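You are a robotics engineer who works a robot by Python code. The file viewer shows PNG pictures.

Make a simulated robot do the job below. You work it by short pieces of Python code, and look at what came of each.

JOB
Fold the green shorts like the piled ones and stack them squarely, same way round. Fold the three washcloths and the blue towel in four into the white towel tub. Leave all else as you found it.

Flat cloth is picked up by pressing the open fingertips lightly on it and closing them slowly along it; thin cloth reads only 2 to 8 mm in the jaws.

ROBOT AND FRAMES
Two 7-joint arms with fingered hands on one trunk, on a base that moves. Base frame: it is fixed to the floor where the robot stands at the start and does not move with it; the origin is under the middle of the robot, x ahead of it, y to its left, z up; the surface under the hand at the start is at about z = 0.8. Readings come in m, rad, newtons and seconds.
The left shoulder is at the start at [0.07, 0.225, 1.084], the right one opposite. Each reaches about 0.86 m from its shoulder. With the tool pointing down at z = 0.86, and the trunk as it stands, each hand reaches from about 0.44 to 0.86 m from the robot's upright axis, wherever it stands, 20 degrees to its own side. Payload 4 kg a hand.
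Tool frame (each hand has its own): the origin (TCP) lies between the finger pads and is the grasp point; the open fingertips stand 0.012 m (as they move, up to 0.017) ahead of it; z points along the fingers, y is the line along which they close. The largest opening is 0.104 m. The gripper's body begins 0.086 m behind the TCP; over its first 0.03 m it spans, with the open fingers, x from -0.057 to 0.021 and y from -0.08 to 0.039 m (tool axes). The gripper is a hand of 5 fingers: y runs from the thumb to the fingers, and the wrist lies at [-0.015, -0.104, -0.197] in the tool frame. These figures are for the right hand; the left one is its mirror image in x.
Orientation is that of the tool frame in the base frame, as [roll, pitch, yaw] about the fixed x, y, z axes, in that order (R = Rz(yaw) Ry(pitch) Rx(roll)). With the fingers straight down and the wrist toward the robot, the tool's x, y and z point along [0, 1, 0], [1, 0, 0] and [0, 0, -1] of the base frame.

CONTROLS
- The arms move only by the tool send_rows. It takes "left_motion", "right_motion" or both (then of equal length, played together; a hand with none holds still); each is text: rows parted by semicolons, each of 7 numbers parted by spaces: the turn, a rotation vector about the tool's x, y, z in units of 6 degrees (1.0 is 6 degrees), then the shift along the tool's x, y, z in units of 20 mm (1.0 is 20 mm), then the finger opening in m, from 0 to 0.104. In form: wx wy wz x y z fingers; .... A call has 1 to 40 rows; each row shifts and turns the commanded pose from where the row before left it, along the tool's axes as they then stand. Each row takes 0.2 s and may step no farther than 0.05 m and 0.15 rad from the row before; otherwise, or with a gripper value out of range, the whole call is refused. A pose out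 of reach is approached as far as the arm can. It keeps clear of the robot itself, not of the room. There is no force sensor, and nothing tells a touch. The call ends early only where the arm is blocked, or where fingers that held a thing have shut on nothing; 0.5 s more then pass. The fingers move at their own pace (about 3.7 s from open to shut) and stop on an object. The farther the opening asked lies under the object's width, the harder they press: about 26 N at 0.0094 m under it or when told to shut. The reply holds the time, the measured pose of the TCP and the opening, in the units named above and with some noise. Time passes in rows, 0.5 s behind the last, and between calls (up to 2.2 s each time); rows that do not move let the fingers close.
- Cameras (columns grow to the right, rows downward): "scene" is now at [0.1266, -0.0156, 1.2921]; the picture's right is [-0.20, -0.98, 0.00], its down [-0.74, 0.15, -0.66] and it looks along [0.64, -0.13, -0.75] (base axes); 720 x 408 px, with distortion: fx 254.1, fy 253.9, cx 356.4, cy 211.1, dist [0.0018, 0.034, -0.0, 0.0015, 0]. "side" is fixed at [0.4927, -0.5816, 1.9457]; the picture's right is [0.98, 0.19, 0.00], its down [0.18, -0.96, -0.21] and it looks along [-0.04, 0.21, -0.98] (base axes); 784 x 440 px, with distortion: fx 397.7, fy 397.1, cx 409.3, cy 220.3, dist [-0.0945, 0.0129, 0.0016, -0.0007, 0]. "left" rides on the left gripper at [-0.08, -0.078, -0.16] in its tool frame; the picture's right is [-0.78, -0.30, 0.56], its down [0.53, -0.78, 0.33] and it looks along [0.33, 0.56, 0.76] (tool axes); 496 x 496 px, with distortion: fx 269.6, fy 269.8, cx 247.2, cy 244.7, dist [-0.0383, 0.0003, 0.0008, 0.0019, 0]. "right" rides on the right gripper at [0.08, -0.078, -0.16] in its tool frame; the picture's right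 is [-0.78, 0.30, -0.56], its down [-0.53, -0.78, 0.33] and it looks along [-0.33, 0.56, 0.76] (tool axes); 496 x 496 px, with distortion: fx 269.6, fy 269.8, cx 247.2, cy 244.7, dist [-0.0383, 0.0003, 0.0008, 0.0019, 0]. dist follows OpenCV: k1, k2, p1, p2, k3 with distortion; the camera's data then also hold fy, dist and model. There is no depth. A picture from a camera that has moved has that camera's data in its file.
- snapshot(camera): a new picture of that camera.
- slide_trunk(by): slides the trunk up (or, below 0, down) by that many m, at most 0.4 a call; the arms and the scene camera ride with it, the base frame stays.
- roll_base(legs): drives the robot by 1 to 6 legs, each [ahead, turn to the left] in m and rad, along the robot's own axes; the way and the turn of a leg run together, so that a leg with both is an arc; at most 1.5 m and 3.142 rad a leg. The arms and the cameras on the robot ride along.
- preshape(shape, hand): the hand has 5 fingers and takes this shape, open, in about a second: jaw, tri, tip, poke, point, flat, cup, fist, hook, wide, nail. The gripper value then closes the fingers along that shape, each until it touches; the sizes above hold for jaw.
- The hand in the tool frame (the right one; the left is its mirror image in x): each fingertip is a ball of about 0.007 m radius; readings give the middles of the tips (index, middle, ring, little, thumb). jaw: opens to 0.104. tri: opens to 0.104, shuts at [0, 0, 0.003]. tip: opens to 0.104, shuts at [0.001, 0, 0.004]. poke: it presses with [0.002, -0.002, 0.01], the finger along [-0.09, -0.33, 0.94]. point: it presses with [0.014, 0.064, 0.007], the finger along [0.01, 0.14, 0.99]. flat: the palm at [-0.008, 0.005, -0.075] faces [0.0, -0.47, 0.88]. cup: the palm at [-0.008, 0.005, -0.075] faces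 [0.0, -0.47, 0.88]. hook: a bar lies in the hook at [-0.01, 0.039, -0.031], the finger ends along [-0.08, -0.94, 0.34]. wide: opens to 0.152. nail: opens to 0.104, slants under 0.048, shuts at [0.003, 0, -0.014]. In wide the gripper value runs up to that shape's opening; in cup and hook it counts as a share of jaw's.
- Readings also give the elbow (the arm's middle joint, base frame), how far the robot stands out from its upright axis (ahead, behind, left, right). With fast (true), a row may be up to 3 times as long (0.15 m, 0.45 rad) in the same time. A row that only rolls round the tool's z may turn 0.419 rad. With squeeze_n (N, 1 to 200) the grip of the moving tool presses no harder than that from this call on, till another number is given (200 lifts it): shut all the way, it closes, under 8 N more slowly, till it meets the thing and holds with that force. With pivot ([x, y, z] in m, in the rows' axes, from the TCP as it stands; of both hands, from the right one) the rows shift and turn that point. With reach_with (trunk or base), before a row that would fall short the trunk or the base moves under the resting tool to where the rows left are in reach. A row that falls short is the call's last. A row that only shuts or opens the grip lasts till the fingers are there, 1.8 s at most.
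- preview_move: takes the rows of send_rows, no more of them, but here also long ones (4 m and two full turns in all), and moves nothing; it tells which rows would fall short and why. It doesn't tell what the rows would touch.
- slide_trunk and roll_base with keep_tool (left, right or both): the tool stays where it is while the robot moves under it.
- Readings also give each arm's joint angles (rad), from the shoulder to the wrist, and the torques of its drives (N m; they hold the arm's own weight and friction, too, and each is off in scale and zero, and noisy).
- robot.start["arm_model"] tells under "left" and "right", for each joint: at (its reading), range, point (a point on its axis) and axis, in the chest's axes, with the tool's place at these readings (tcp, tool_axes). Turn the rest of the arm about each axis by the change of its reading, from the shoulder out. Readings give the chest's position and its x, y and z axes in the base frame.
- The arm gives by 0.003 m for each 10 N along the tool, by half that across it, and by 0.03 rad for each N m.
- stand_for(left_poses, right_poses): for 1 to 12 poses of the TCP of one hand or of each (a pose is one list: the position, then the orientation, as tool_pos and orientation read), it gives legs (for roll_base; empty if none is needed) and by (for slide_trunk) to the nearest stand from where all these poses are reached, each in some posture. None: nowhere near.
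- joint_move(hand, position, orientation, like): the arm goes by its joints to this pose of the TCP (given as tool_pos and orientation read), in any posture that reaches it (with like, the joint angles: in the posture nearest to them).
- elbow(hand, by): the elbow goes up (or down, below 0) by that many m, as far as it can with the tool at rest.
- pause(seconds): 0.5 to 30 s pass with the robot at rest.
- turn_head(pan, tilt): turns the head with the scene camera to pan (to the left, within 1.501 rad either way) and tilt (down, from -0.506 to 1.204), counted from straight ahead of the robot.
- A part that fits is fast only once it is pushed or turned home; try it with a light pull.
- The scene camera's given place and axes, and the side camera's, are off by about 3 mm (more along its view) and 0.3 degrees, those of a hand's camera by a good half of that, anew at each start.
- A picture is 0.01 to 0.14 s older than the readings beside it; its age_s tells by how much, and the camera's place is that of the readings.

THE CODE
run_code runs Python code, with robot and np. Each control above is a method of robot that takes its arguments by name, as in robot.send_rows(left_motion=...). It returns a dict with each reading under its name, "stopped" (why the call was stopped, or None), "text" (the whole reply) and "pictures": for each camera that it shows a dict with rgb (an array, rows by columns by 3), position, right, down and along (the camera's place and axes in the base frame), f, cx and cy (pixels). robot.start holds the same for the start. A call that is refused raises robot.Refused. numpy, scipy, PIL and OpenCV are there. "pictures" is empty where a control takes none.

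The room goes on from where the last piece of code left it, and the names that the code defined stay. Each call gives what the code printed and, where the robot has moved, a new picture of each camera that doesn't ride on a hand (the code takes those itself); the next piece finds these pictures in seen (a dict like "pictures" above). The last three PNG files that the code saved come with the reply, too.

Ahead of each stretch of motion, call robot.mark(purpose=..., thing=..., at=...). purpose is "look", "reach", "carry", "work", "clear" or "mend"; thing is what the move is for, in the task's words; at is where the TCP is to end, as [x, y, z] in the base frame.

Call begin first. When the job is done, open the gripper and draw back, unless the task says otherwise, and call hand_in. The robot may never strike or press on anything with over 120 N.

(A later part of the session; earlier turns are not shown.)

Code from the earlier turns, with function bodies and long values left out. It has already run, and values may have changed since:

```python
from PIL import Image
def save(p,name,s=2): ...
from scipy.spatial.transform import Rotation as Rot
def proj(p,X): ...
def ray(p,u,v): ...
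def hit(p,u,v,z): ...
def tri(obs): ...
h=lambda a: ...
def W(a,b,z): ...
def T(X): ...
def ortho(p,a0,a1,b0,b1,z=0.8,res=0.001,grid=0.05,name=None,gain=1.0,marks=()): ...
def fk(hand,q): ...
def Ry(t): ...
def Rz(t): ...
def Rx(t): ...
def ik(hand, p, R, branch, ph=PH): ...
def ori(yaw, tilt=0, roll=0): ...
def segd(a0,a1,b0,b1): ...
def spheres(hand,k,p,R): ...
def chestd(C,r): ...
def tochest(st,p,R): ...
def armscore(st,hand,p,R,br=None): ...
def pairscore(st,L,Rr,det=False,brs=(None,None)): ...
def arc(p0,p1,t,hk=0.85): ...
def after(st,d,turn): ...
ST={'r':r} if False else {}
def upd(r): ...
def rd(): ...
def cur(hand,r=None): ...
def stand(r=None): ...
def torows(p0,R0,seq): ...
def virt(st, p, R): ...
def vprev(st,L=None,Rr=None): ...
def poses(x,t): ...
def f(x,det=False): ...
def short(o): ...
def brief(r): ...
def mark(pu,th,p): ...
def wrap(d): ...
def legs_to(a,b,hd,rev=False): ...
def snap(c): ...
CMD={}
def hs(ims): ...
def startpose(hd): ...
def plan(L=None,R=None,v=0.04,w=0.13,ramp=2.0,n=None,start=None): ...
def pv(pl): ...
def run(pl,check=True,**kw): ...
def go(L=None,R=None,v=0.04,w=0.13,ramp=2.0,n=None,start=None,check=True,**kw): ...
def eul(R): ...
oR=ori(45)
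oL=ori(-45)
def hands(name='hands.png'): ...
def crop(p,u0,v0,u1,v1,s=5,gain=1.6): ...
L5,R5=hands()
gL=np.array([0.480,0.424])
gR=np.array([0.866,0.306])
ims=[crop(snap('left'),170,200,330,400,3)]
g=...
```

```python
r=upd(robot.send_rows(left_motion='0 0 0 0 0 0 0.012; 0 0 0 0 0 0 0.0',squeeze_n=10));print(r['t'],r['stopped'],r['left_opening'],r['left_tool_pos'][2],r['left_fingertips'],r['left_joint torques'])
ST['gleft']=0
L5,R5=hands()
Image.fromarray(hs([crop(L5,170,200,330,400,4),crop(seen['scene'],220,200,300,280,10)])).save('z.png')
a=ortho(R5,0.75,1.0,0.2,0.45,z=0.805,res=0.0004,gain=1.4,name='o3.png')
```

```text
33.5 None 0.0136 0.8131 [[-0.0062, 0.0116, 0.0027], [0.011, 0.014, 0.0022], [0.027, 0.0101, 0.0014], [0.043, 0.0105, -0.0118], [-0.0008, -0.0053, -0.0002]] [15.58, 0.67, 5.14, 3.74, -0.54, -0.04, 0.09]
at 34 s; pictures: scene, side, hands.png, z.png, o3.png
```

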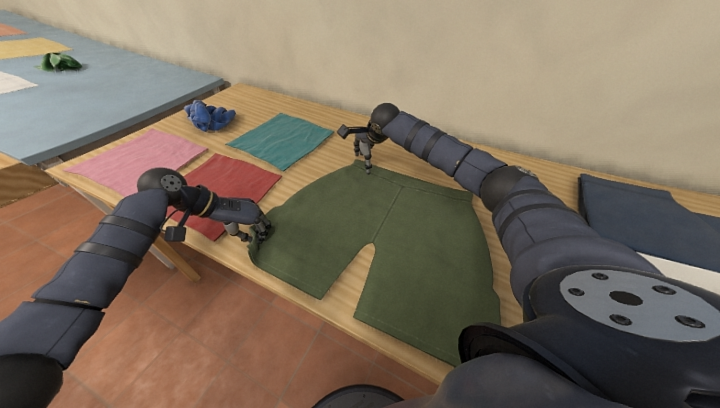

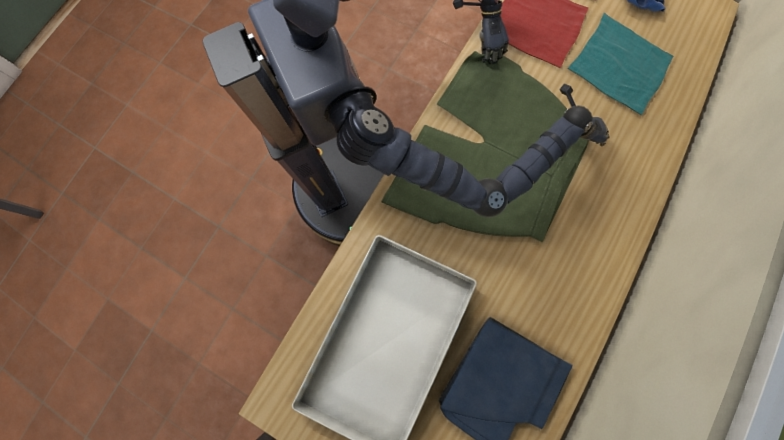

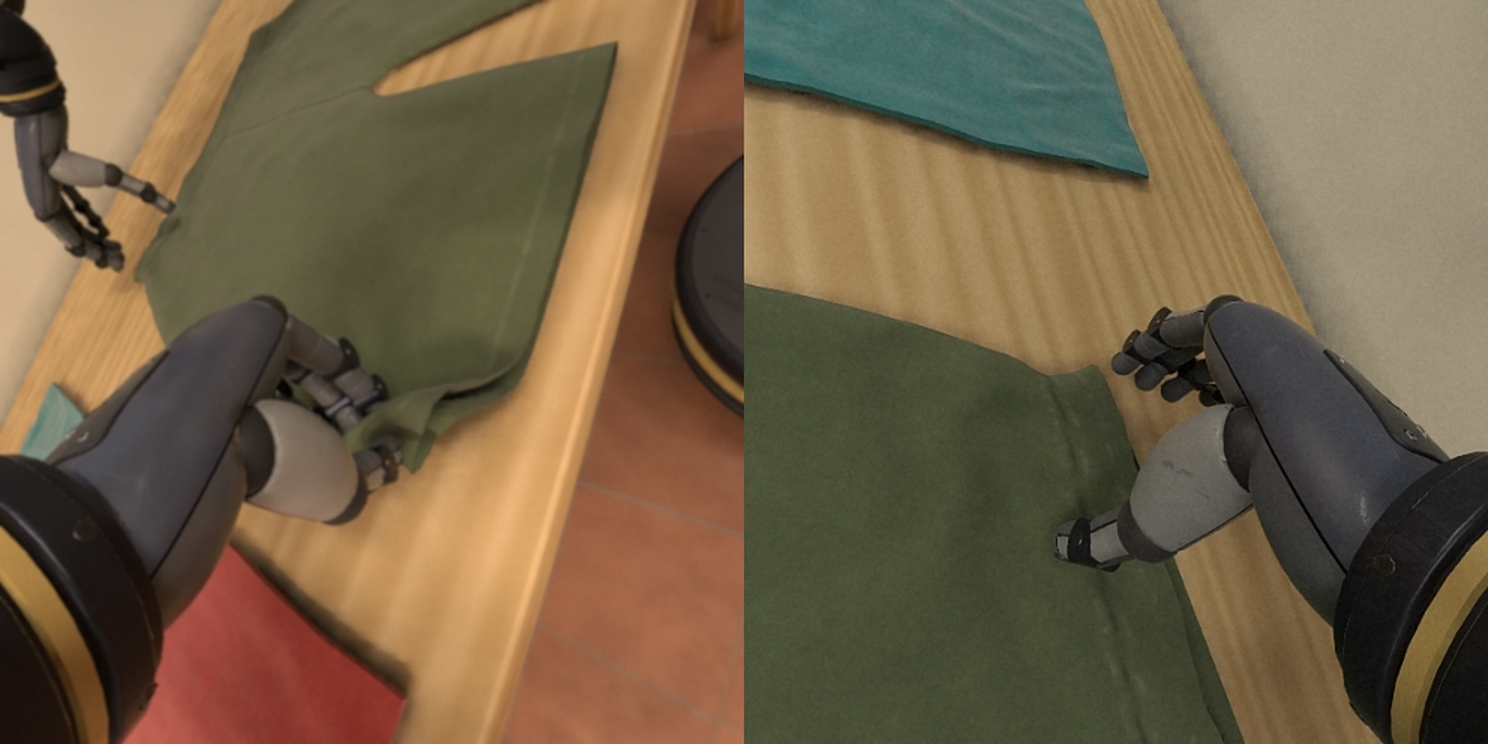

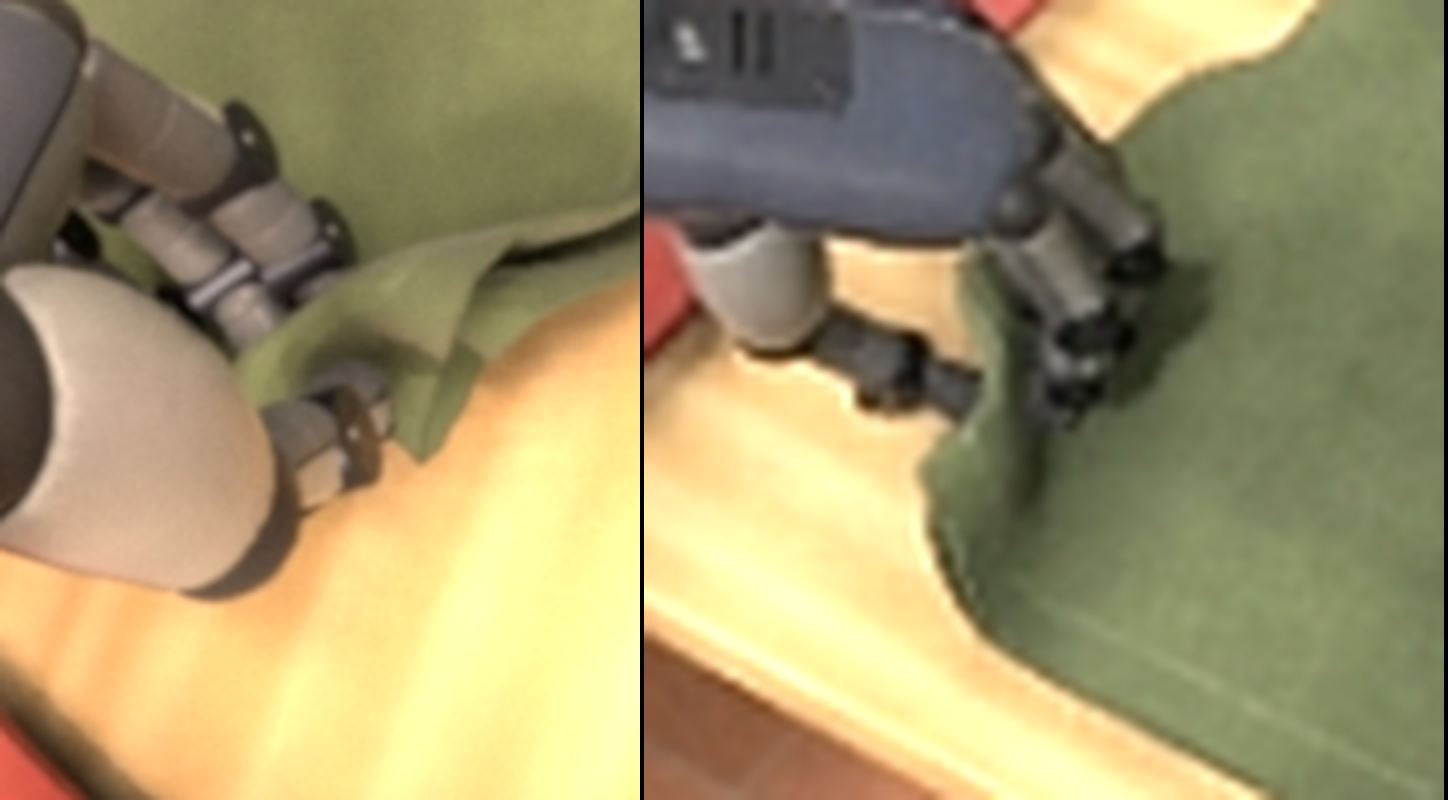

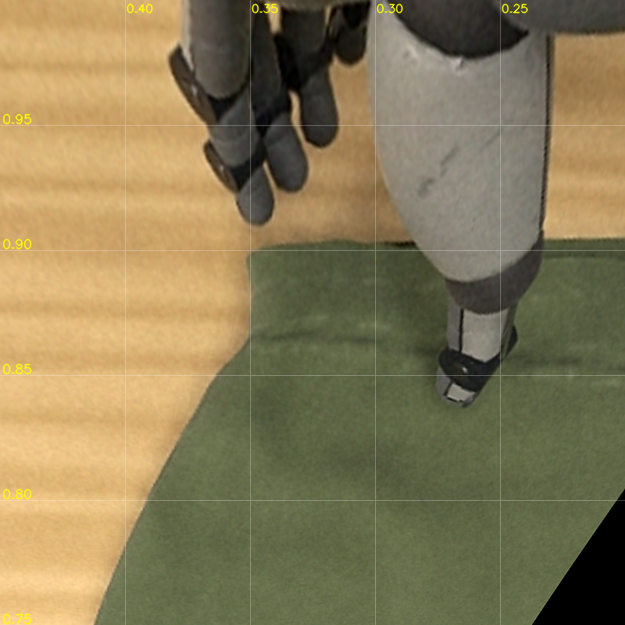

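```python
gR=np.array([0.852,0.305])
mark('reach','green shorts',(*gR,0.812))
go(R=[((*gR,0.824),oR,0.08),((*gR,0.811),oR,0.08)],n=4,ramp=1)
mark('work','green shorts',(*gR,0.812))
r=upd(robot.send_rows(right_motion='; '.join('0 0 0 0 0 0 %.3f'%g for g in(0.06,0.04,0.025,0.012,0)),squeeze_n=10));print(r['t'],r['stopped'],r['right_opening'],r['right_tool_pos'][2],r['right_fingertips'],r['left_opening'])
ST['gright']=0
L5,R5=hands()
```

```text
t 34.6 stopped None stand [0.168, -0.051, 55.713, 1.132]
  left [0.4804, 0.4233, 0.8132] y [0.71, -0.71, 0.0] z [0.0, 0.0, -1.0] g 0.0132 el [0.13, 0.4, 0.97]
     q [1.014, 0.244, -0.932, 1.161, 1.443, -1.422, -1.08] tq [15.51, 0.86, 4.61, 3.29, -0.4, 0.14, 0.0]
  right [0.8524, 0.3051, 0.8131] y [0.71, 0.71, 0.01] z [0.01, 0.0, -1.0] g 0.0792 el [0.69, -0.08, 1.0]
     q [0.956, 0.792, -0.922, 1.297, 0.75, -1.073, 0.625] tq [22.06, 6.2, 4.37, 2.43, -0.22, 0.64, -0.07]
   err right [0.4, 0.1, 2.1] mm 0.64 deg
36.9 None 0.0236 0.8123 [[0.0058, 0.0134, 0.0031], [-0.0112, 0.0173, 0.0022], [-0.0264, 0.0145, -0.0002], [-0.0422, 0.0173, -0.0115], [0.0008, -0.0118, -0.0001]] 0.0132
at 37 s; pictures: scene, side, hands.png
```

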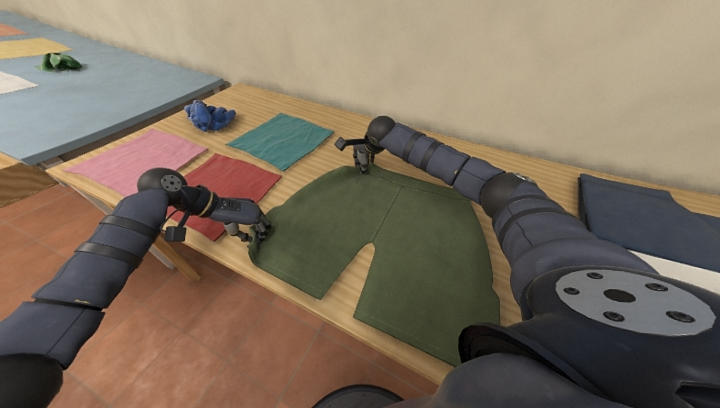

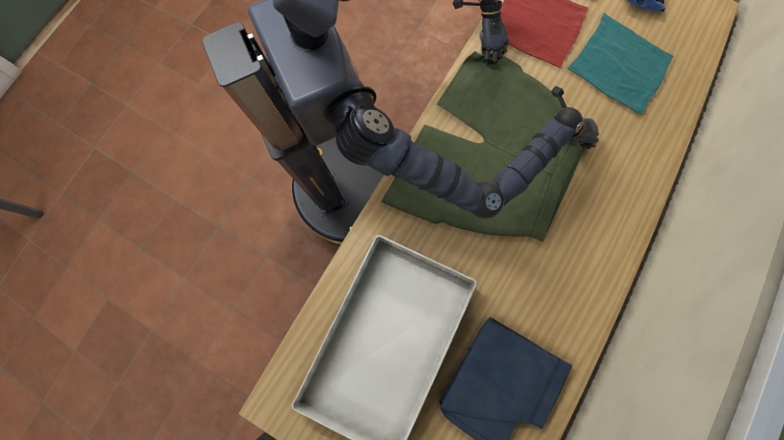

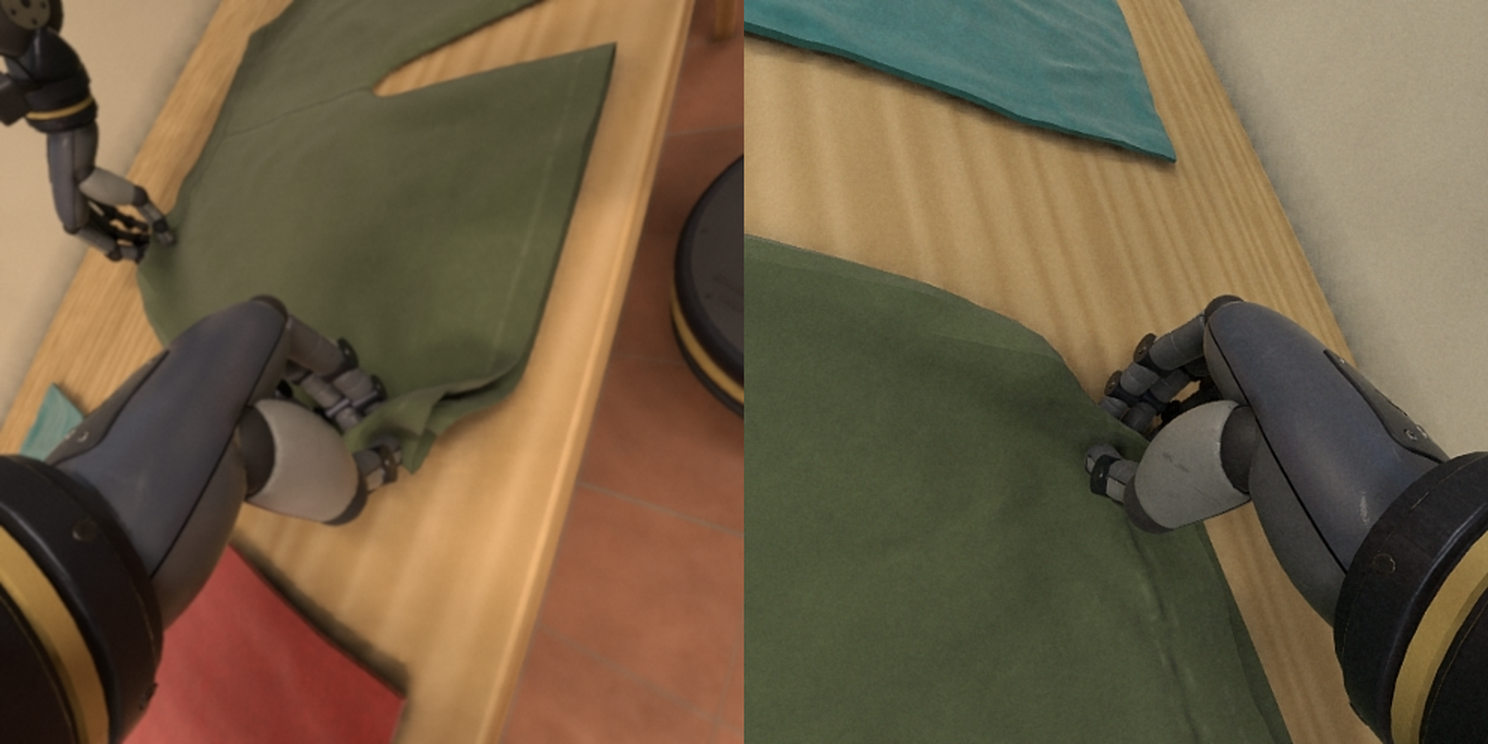

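```python
mark('work','green shorts',(0.48,0.415,0.86))
rows='0 0 0 0 0 -0.1 0; 0 0 0 0 0 0 0; 0 0 0 0 0 -0.05 0; 0 0 0 0 0 0 0'
r=upd(robot.send_rows(left_motion=rows,right_motion=rows,squeeze_n=15));print(r['t'],r['stopped'],r['left_opening'],r['right_opening'],r['left_tool_pos'][2],r['right_tool_pos'][2],r['left_fingertips'],r['right_fingertips'])
L5,R5=hands()
```

```text
38.3 None 0.0104 0.0104 0.8141 0.8143 [[-0.0057, 0.0113, 0.0039], [0.0107, 0.0117, 0.0021], [0.0278, 0.0102, 0.0005], [0.0421, 0.0098, -0.0117], [-0.0008, -0.0053, -0.0002]] [[0.0062, 0.0088, 0.0028], [-0.0111, 0.0108, 0.0029], [-0.027, 0.0069, -0.0005], [-0.0427, 0.0087, -0.0116], [0.0014, -0.0085, 0.0005]]
at 38 s; pictures: scene, side, hands.png
```

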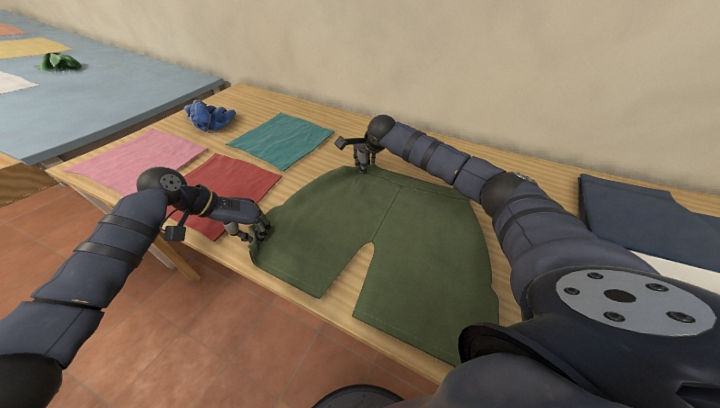

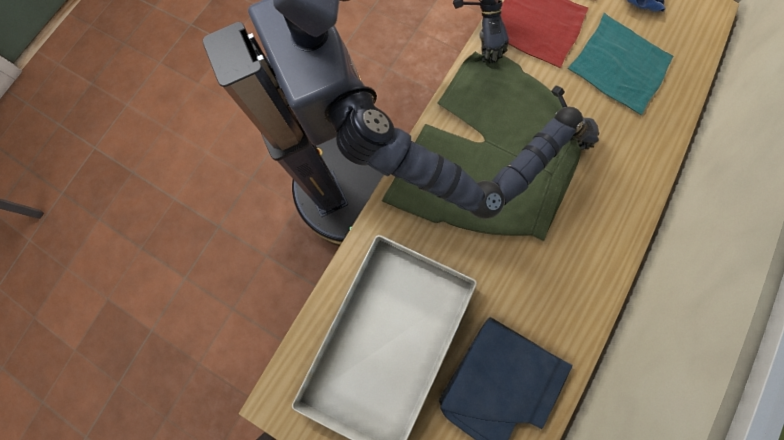

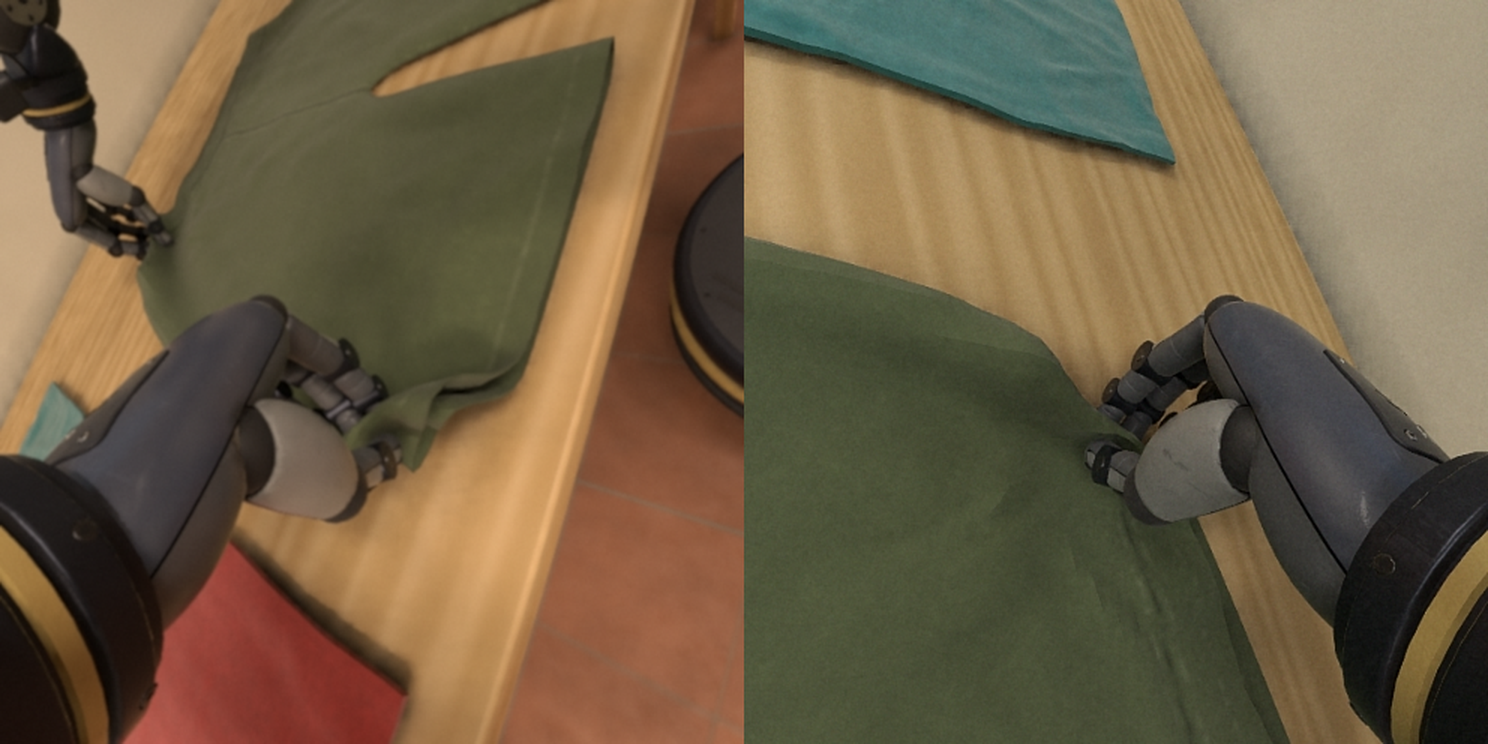

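```python
S3=snap('scene');D3=snap('side')
Image.fromarray(hs([ortho(S3,0.38,0.98,-0.22,0.52,z=0.803,res=0.001,gain=1.3),ortho(D3,0.38,0.98,-0.22,0.52,z=0.803,res=0.001,gain=1.3)])).save('o1.png')
CMD.clear()
def startpose(hd):
    p,R=cur(hd)
    if hd in CMD and not ST['r']['stopped'] and np.linalg.norm(CMD[hd][0]-p)<0.012 and Rot.from_matrix(R.T@CMD[hd][1]).magnitude()<0.06: p,R=CMD[hd][:2]
    return p,R,ST.get('g'+hd,ST['r'][hd+'_opening'])
mark('work','green shorts',(0.48,0.405,0.89))
go(L=[((0.48,0.42,0.85),oL,0),((0.48,0.405,0.89),oL,0)],R=[((0.852,0.302,0.838),oR,0),((0.852,0.293,0.865),oR,0)],v=0.02)
L5,R5=hands()
```

```text
t 40.0 stopped None stand [0.168, -0.05, 55.721, 1.132]
  left [0.48, 0.4048, 0.8904] y [0.71, -0.71, 0.01] z [0.01, -0.0, -1.0] g 0.0096 el [0.13, 0.41, 0.99]
     q [1.091, 0.26, -0.888, 1.309, 1.475, -1.52, -0.906] tq [17.77, -0.73, 7.07, 4.23, 0.26, 0.29, 0.07]
  right [0.8526, 0.293, 0.8649] y [0.71, 0.71, -0.0] z [-0.0, 0.0, -1.0] g 0.0036 el [0.7, -0.09, 1.02]
     q [1.007, 0.852, -0.878, 1.384, 0.817, -1.185, 0.602] tq [24.62, 6.39, 5.55, 1.57, -0.38, 0.9, -0.13]
   err left [-0.0, -0.2, 0.4] mm 0.34 deg
   err right [0.6, -0.0, -0.1] mm 0.29 deg
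at 40 s; pictures: scene, side, o1.png, hands.png
```

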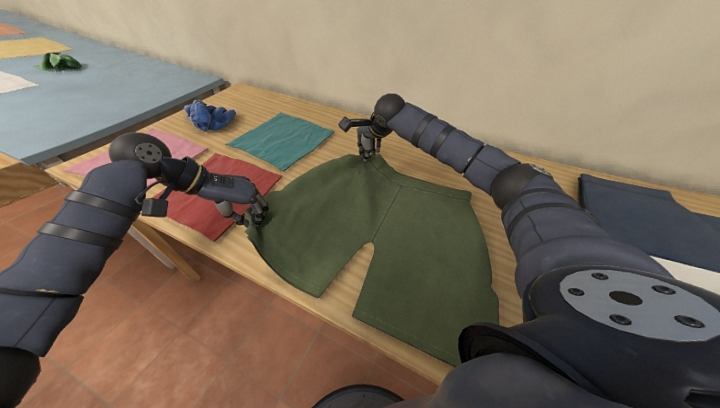

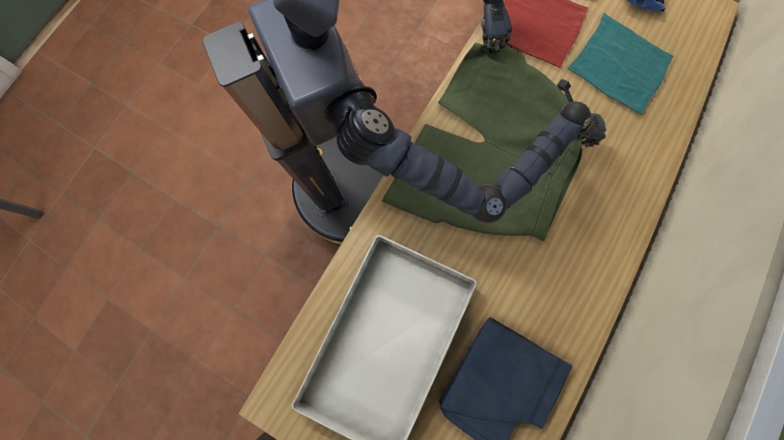

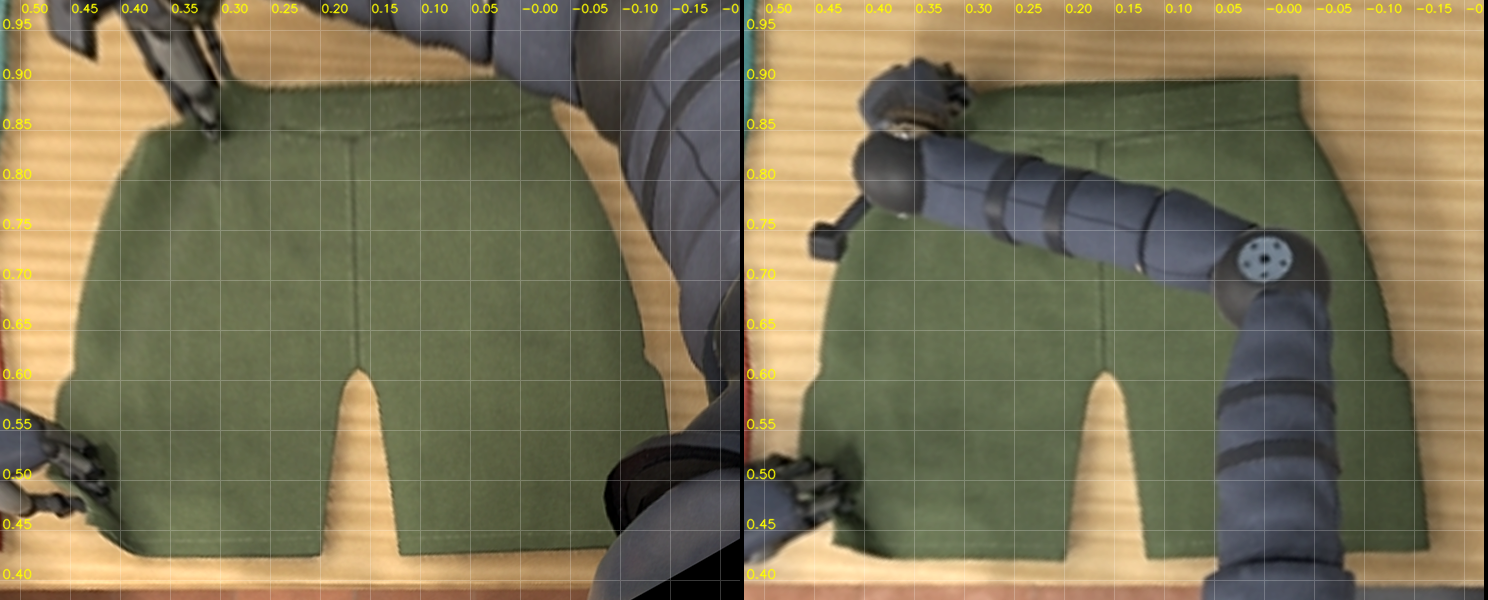

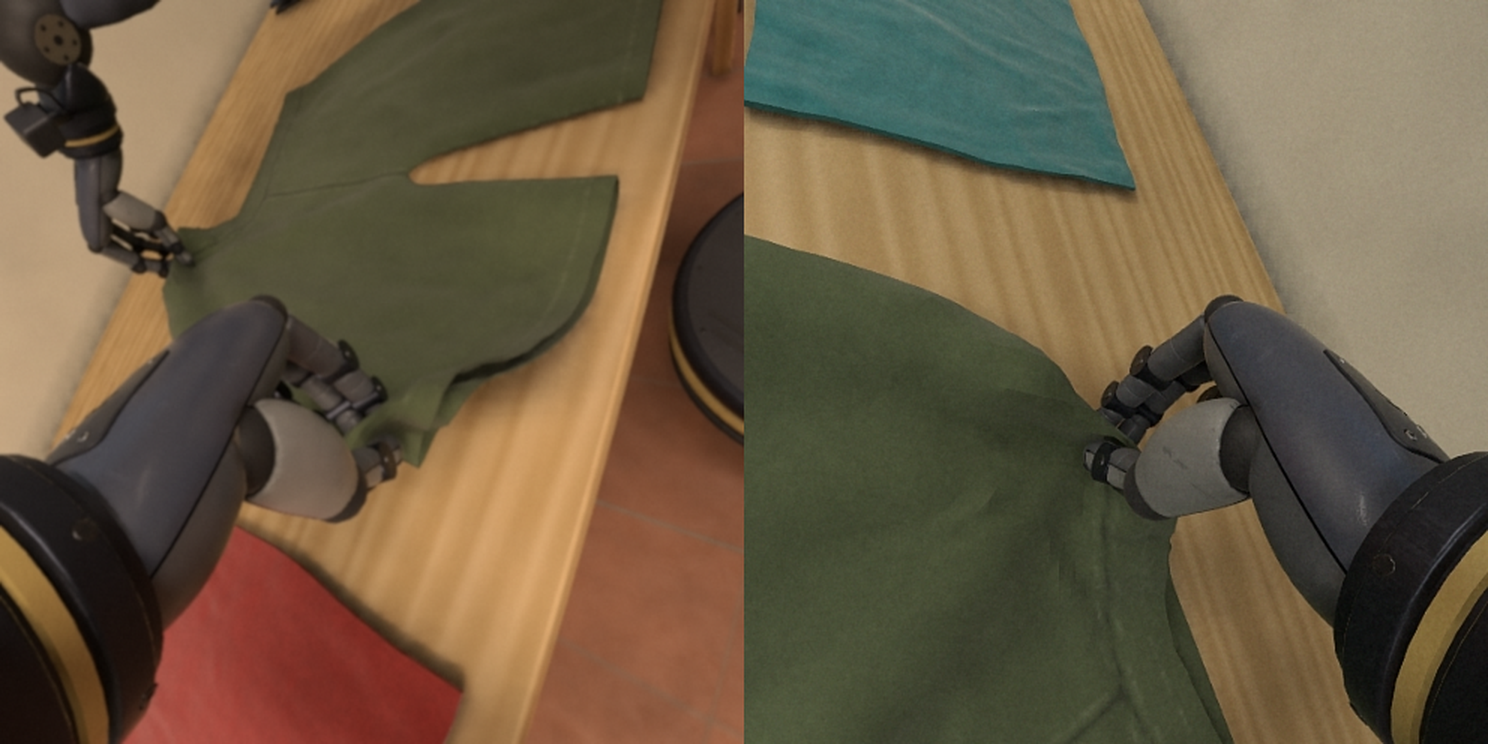

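```python
def foldpose(t):
    th=np.radians(t)
    cL,rL=0.157,0.255;cR,rR=0.166,0.135
    pl=np.array([0.48+0.015*t/180,cL+rL*np.cos(th),0.815+0.92*rL*np.sin(th)+0.015*t/180])
    pr=np.array([0.852-0.012*t/180,cR+rR*np.cos(th),0.815+0.95*rR*np.sin(th)+0.015*t/180])
    k=max(0,(t-40)/140)
    return (pl,oL),(pr,Rx(np.radians(35*k))@oR)
for d in(0,-0.06,-0.1,-0.14):
    st=after(stand(),d,0)
    ts=[40,60,80,100,120,140,160,180] if d==0 else [100,120,140,160,180]
    B=[foldpose(t) for t in ts]
    print(d,[round(float(pairscore(st,*p)),3) for p in B],short(vprev(st,*zip(*B))))
```

```text
0 [0.08, 0.074, 0.062, 0.043, -0.007, -0.021, -0.017, -0.01] lrow 7, 8 (row 7: the arm would meet the robot's body; short by 0.033 m
-0.06 [0.045, 0.029, -0.001, 0.005, 0.001] lrow 5 (row 5: the arm would meet the robot's body; short by 0.01 m and
-0.1 [0.043, 0.03, 0.019, 0.01, 0.005] OK
-0.14 [0.04, 0.03, 0.02, 0.012, 0.007] OK
at 40 s; pictures: scene, side
```

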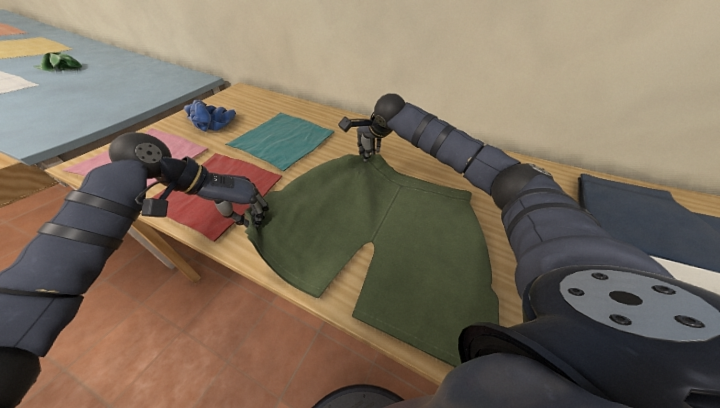

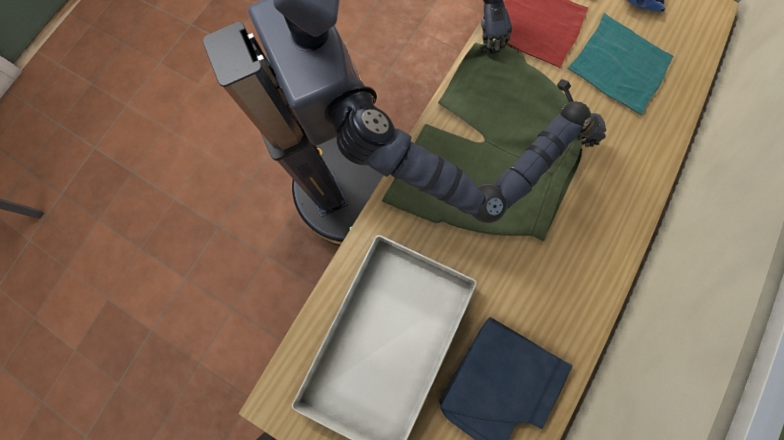

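```python
B=[foldpose(t) for t in(40,60,80,100)]
mark('work','green shorts',B[-1][0][0])
go(L=[(*b[0],0) for b in B],R=[(*b[1],0) for b in B],v=0.03)
L5,R5=hands()
```

```text
t 43.6 stopped None stand [0.169, -0.05, 55.721, 1.132]
  left [0.4887, 0.1134, 1.0544] y [0.71, -0.71, 0.01] z [0.01, -0.0, -1.0] g 0.0094 el [0.23, 0.39, 1.1]
     q [1.459, -0.03, -1.093, 1.82, 1.536, -1.415, 0.056] tq [13.12, -1.21, 7.78, 0.68, -0.22, 1.03, 0.1]
  right [0.8465, 0.1423, 0.9491] y [0.7, 0.69, 0.18] z [-0.0, 0.26, -0.97] g 0.0036 el [0.68, -0.28, 1.12]
     q [0.705, 1.545, -0.733, 1.876, 1.192, -0.761, 0.724] tq [12.68, 12.3, 6.62, 0.14, -0.23, 1.25, 0.0]
   err left [0.4, 0.7, 0.0] mm 0.35 deg
   err right [1.1, -0.3, -0.5] mm 0.27 deg
at 44 s; pictures: scene, side, hands.png
```

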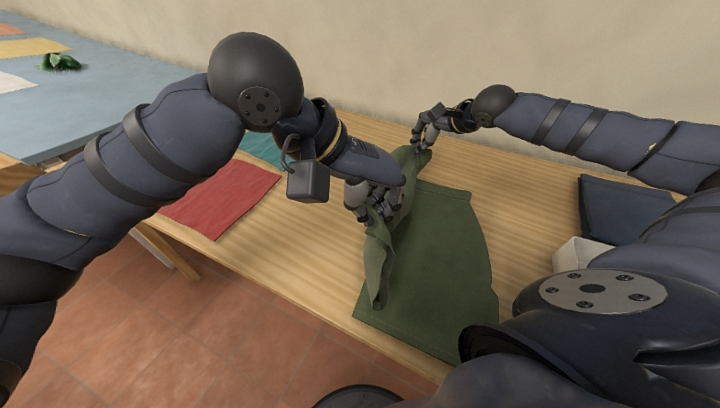

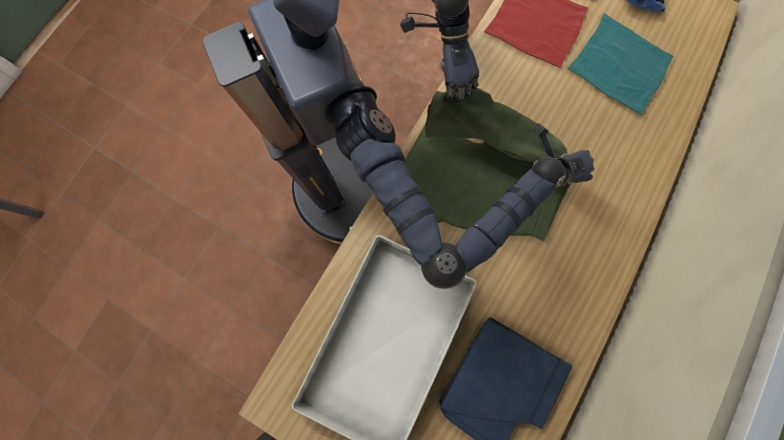

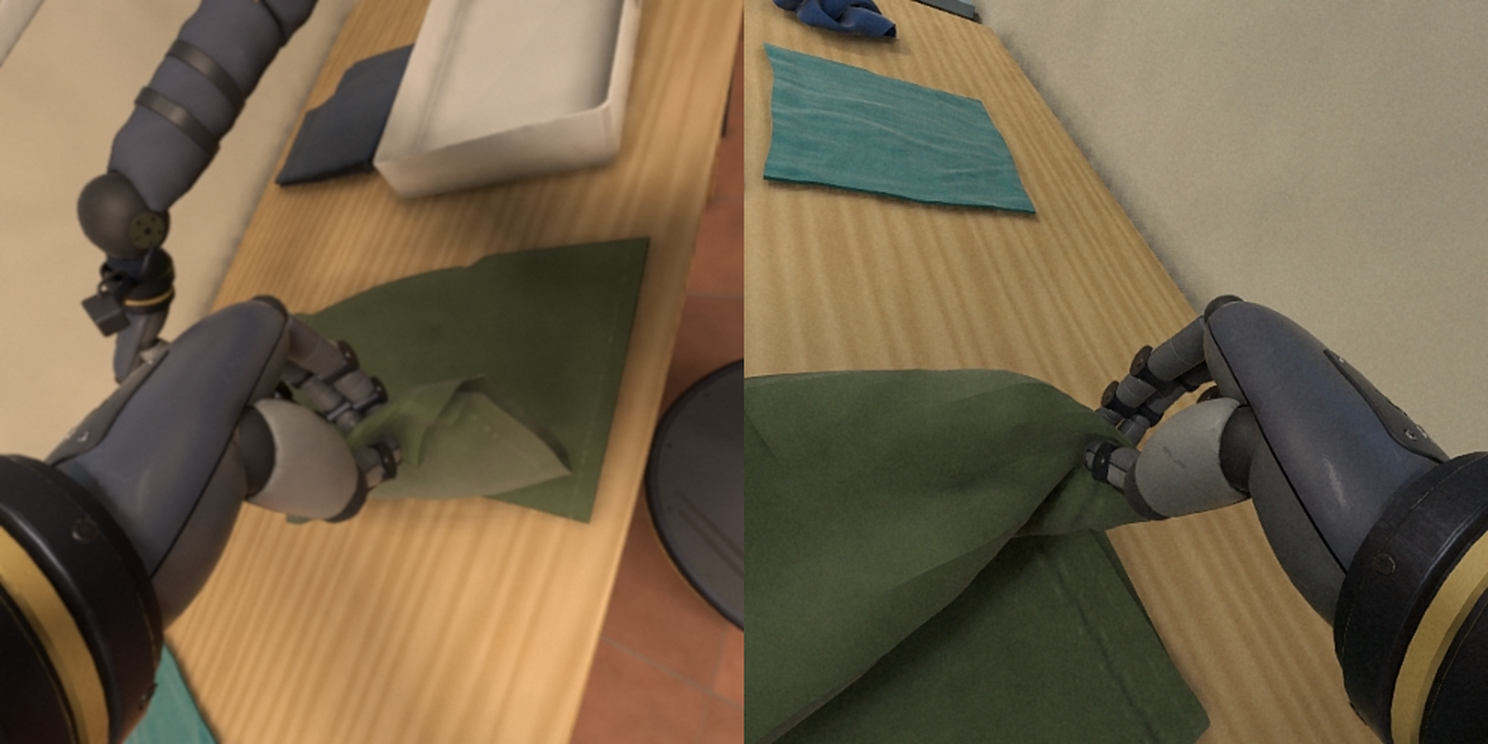

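```python
h15=lambda a:(a+.5)/1.5-.5
X,e=tri([(L5,h15(572),h15(474)),(seen['scene'],381,308),(seen['side'],428,136)]);print(T(X),e)
mark('work','green shorts',B[-1][0][0])
brief(robot.roll_base(legs=[[-0.15,0]],keep_tool='both'))
L5,R5=hands();S3=snap('scene');D3=snap('side')
Image.fromarray(hs([crop(S3,280,100,520,340,3,1.3),crop(D3,370,60,610,300,3,1.3)])).save('z.png')
```

```text
[0.45444238 0.07733883 0.82279985] [array([-2.8, -6.6]), array([-4.2,  1.3]), array([ 0.2, -0. ])]
t 47.5 stopped None stand [0.084, -0.174, 55.713, 1.132]
  left [0.4892, 0.1137, 1.0545] y [0.71, -0.71, 0.01] z [0.01, -0.0, -1.0] g 0.0092 el [0.15, 0.26, 1.11]
     q [1.48, -0.065, -1.04, 1.29, 1.602, -1.466, -0.436] tq [16.21, -1.11, 7.14, 2.07, 0.04, 0.73, 0.05]
  right [0.8473, 0.1428, 0.949] y [0.7, 0.69, 0.18] z [-0.0, 0.26, -0.97] g 0.0036 el [0.63, -0.25, 1.05]
     q [1.047, 0.988, -0.754, 1.274, 1.079, -0.983, 0.386] tq [23.75, 7.32, 5.26, 2.89, -0.11, 1.31, -0.14]
at 48 s; pictures: scene, side, hands.png, z.png
```

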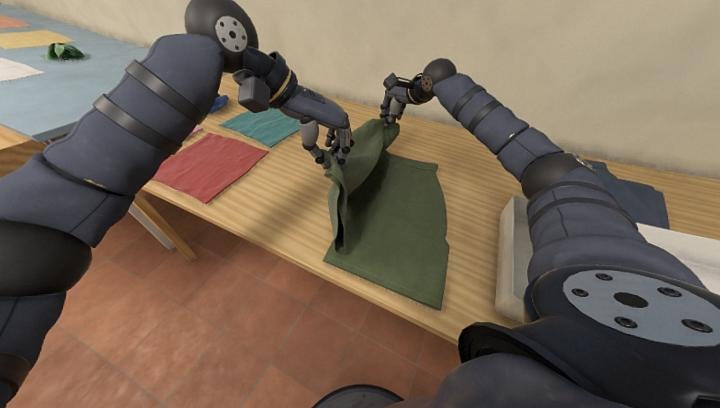

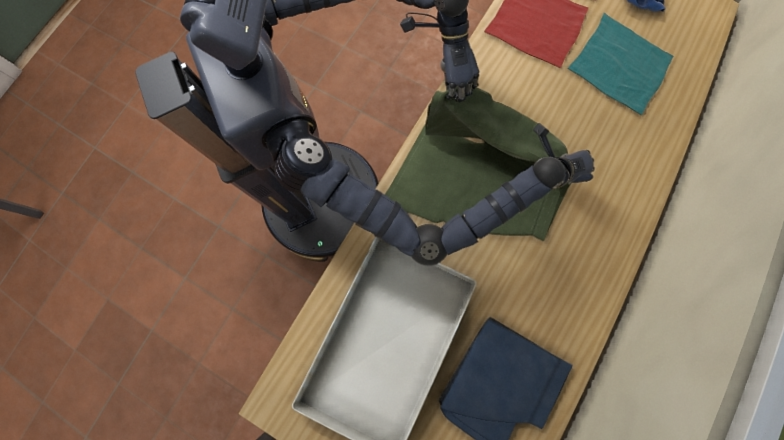

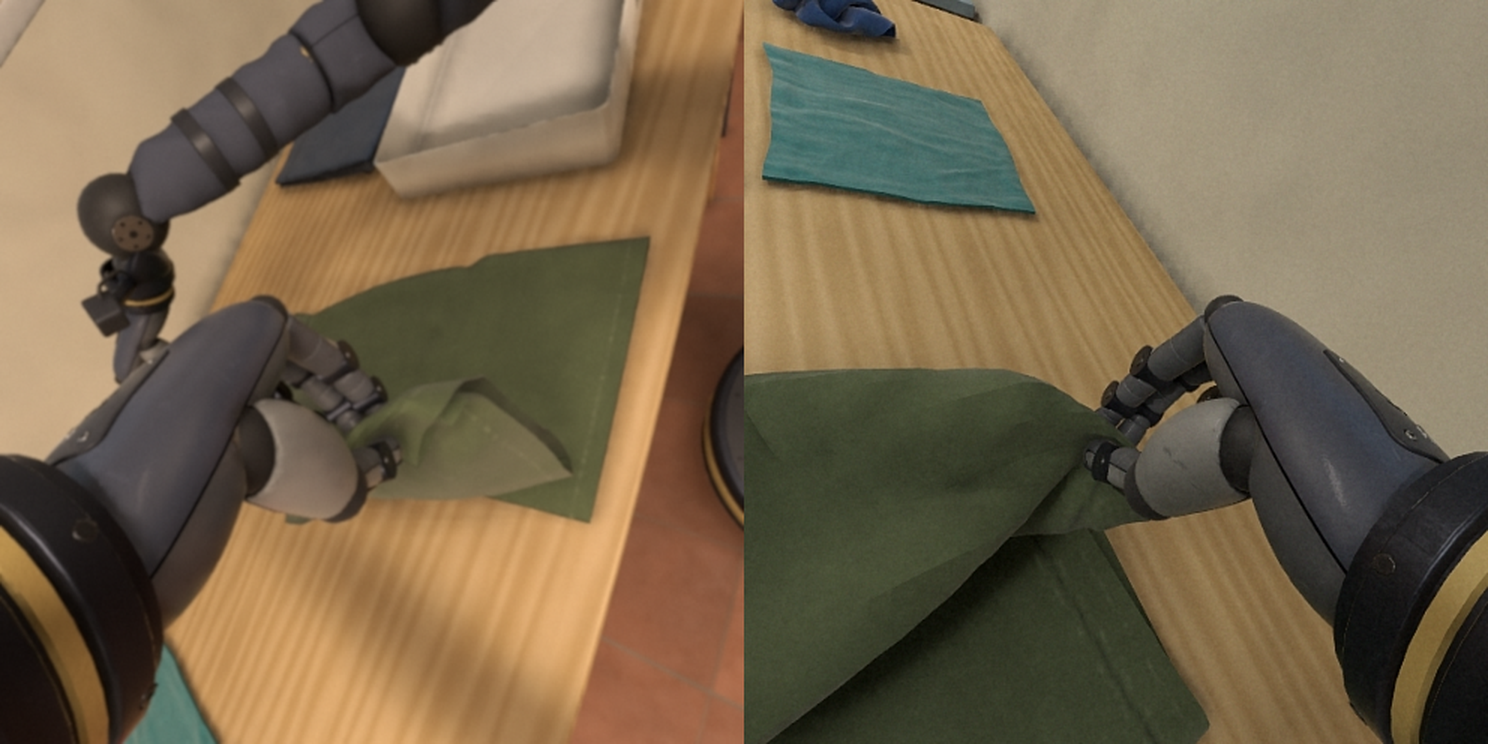

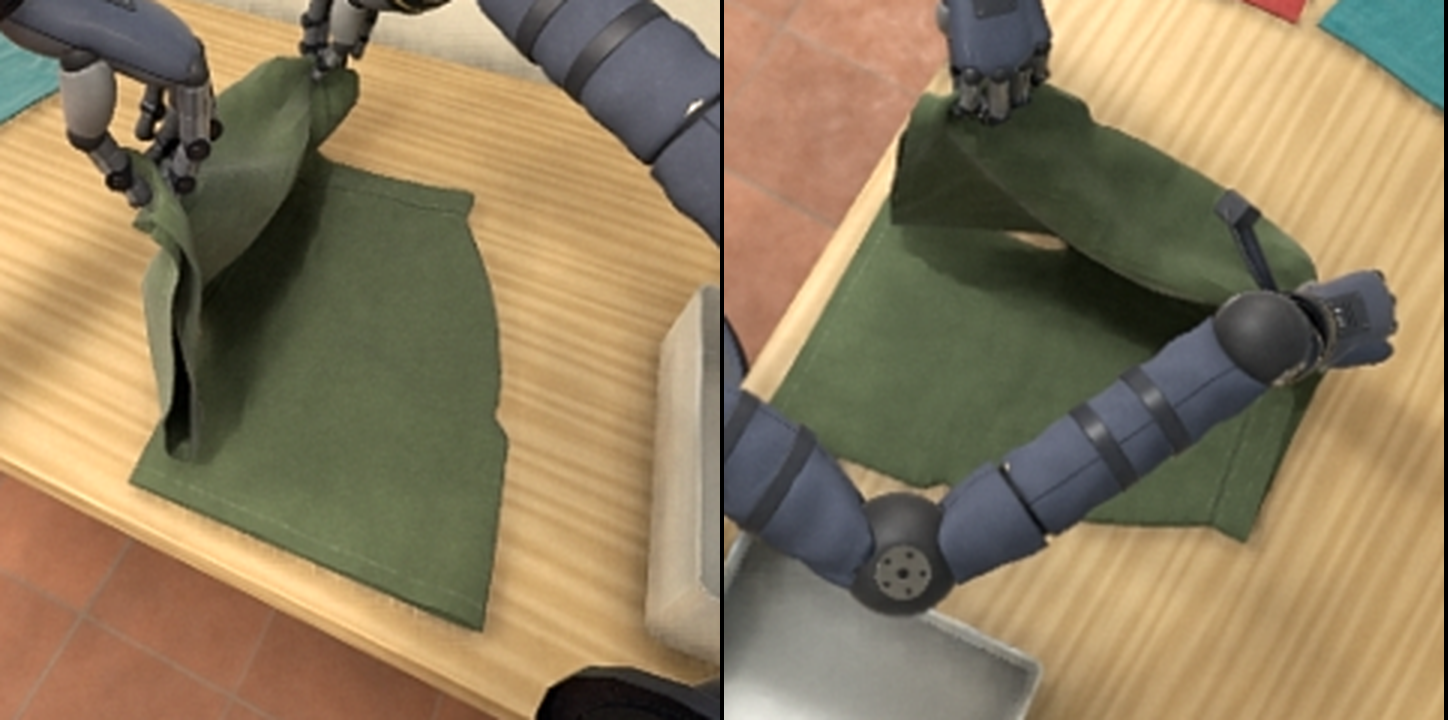

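```python
def lean(d,R): return Rx(np.radians(d))@R
Lw=[((0.478,0.128,1.032),oL,0),((0.48,0.09,1.005),oL,0),((0.485,0.02,0.965),oL,0),((0.49,-0.045,0.91),oL,0),((0.492,-0.085,0.86),oL,0)]
Rw=[((0.847,0.138,0.945),lean(17,oR),0),((0.847,0.12,0.935),lean(21,oR),0),((0.845,0.09,0.915),lean(27,oR),0),((0.843,0.06,0.885),lean(33,oR),0),((0.842,0.04,0.858),lean(37,oR),0)]
mark('work','green shorts',Lw[-1][0])
go(L=Lw,R=Rw,v=0.022)
L5,R5=hands();S3=snap('scene');D3=snap('side')
Image.fromarray(hs([crop(S3,280,100,520,340,3,1.3),crop(D3,350,60,590,300,3,1.3)])).save('z.png')
```

```text
t 51.9 stopped None stand [0.084, -0.174, 55.721, 1.132]
  left [0.494, -0.0843, 0.8605] y [0.71, -0.71, 0.01] z [0.01, -0.0, -1.0] g 0.0092 el [0.2, 0.2, 1.06]
     q [1.342, -0.258, -1.606, 1.489, 1.353, -0.925, -0.009] tq [12.21, -3.54, 7.81, 2.58, -0.29, 1.03, 0.16]
  right [0.8441, 0.0398, 0.8573] y [0.7, 0.57, 0.43] z [-0.0, 0.6, -0.8] g 0.0036 el [0.59, -0.38, 1.03]
     q [0.246, 1.271, -0.435, 1.428, 1.915, -0.223, -0.176] tq [14.41, 15.93, 6.2, 2.23, 0.2, 1.39, -0.16]
   err left [2.0, 0.7, 0.5] mm 0.35 deg
   err right [2.1, -0.2, -0.7] mm 0.3 deg
at 52 s; pictures: scene, side, hands.png, z.png
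```

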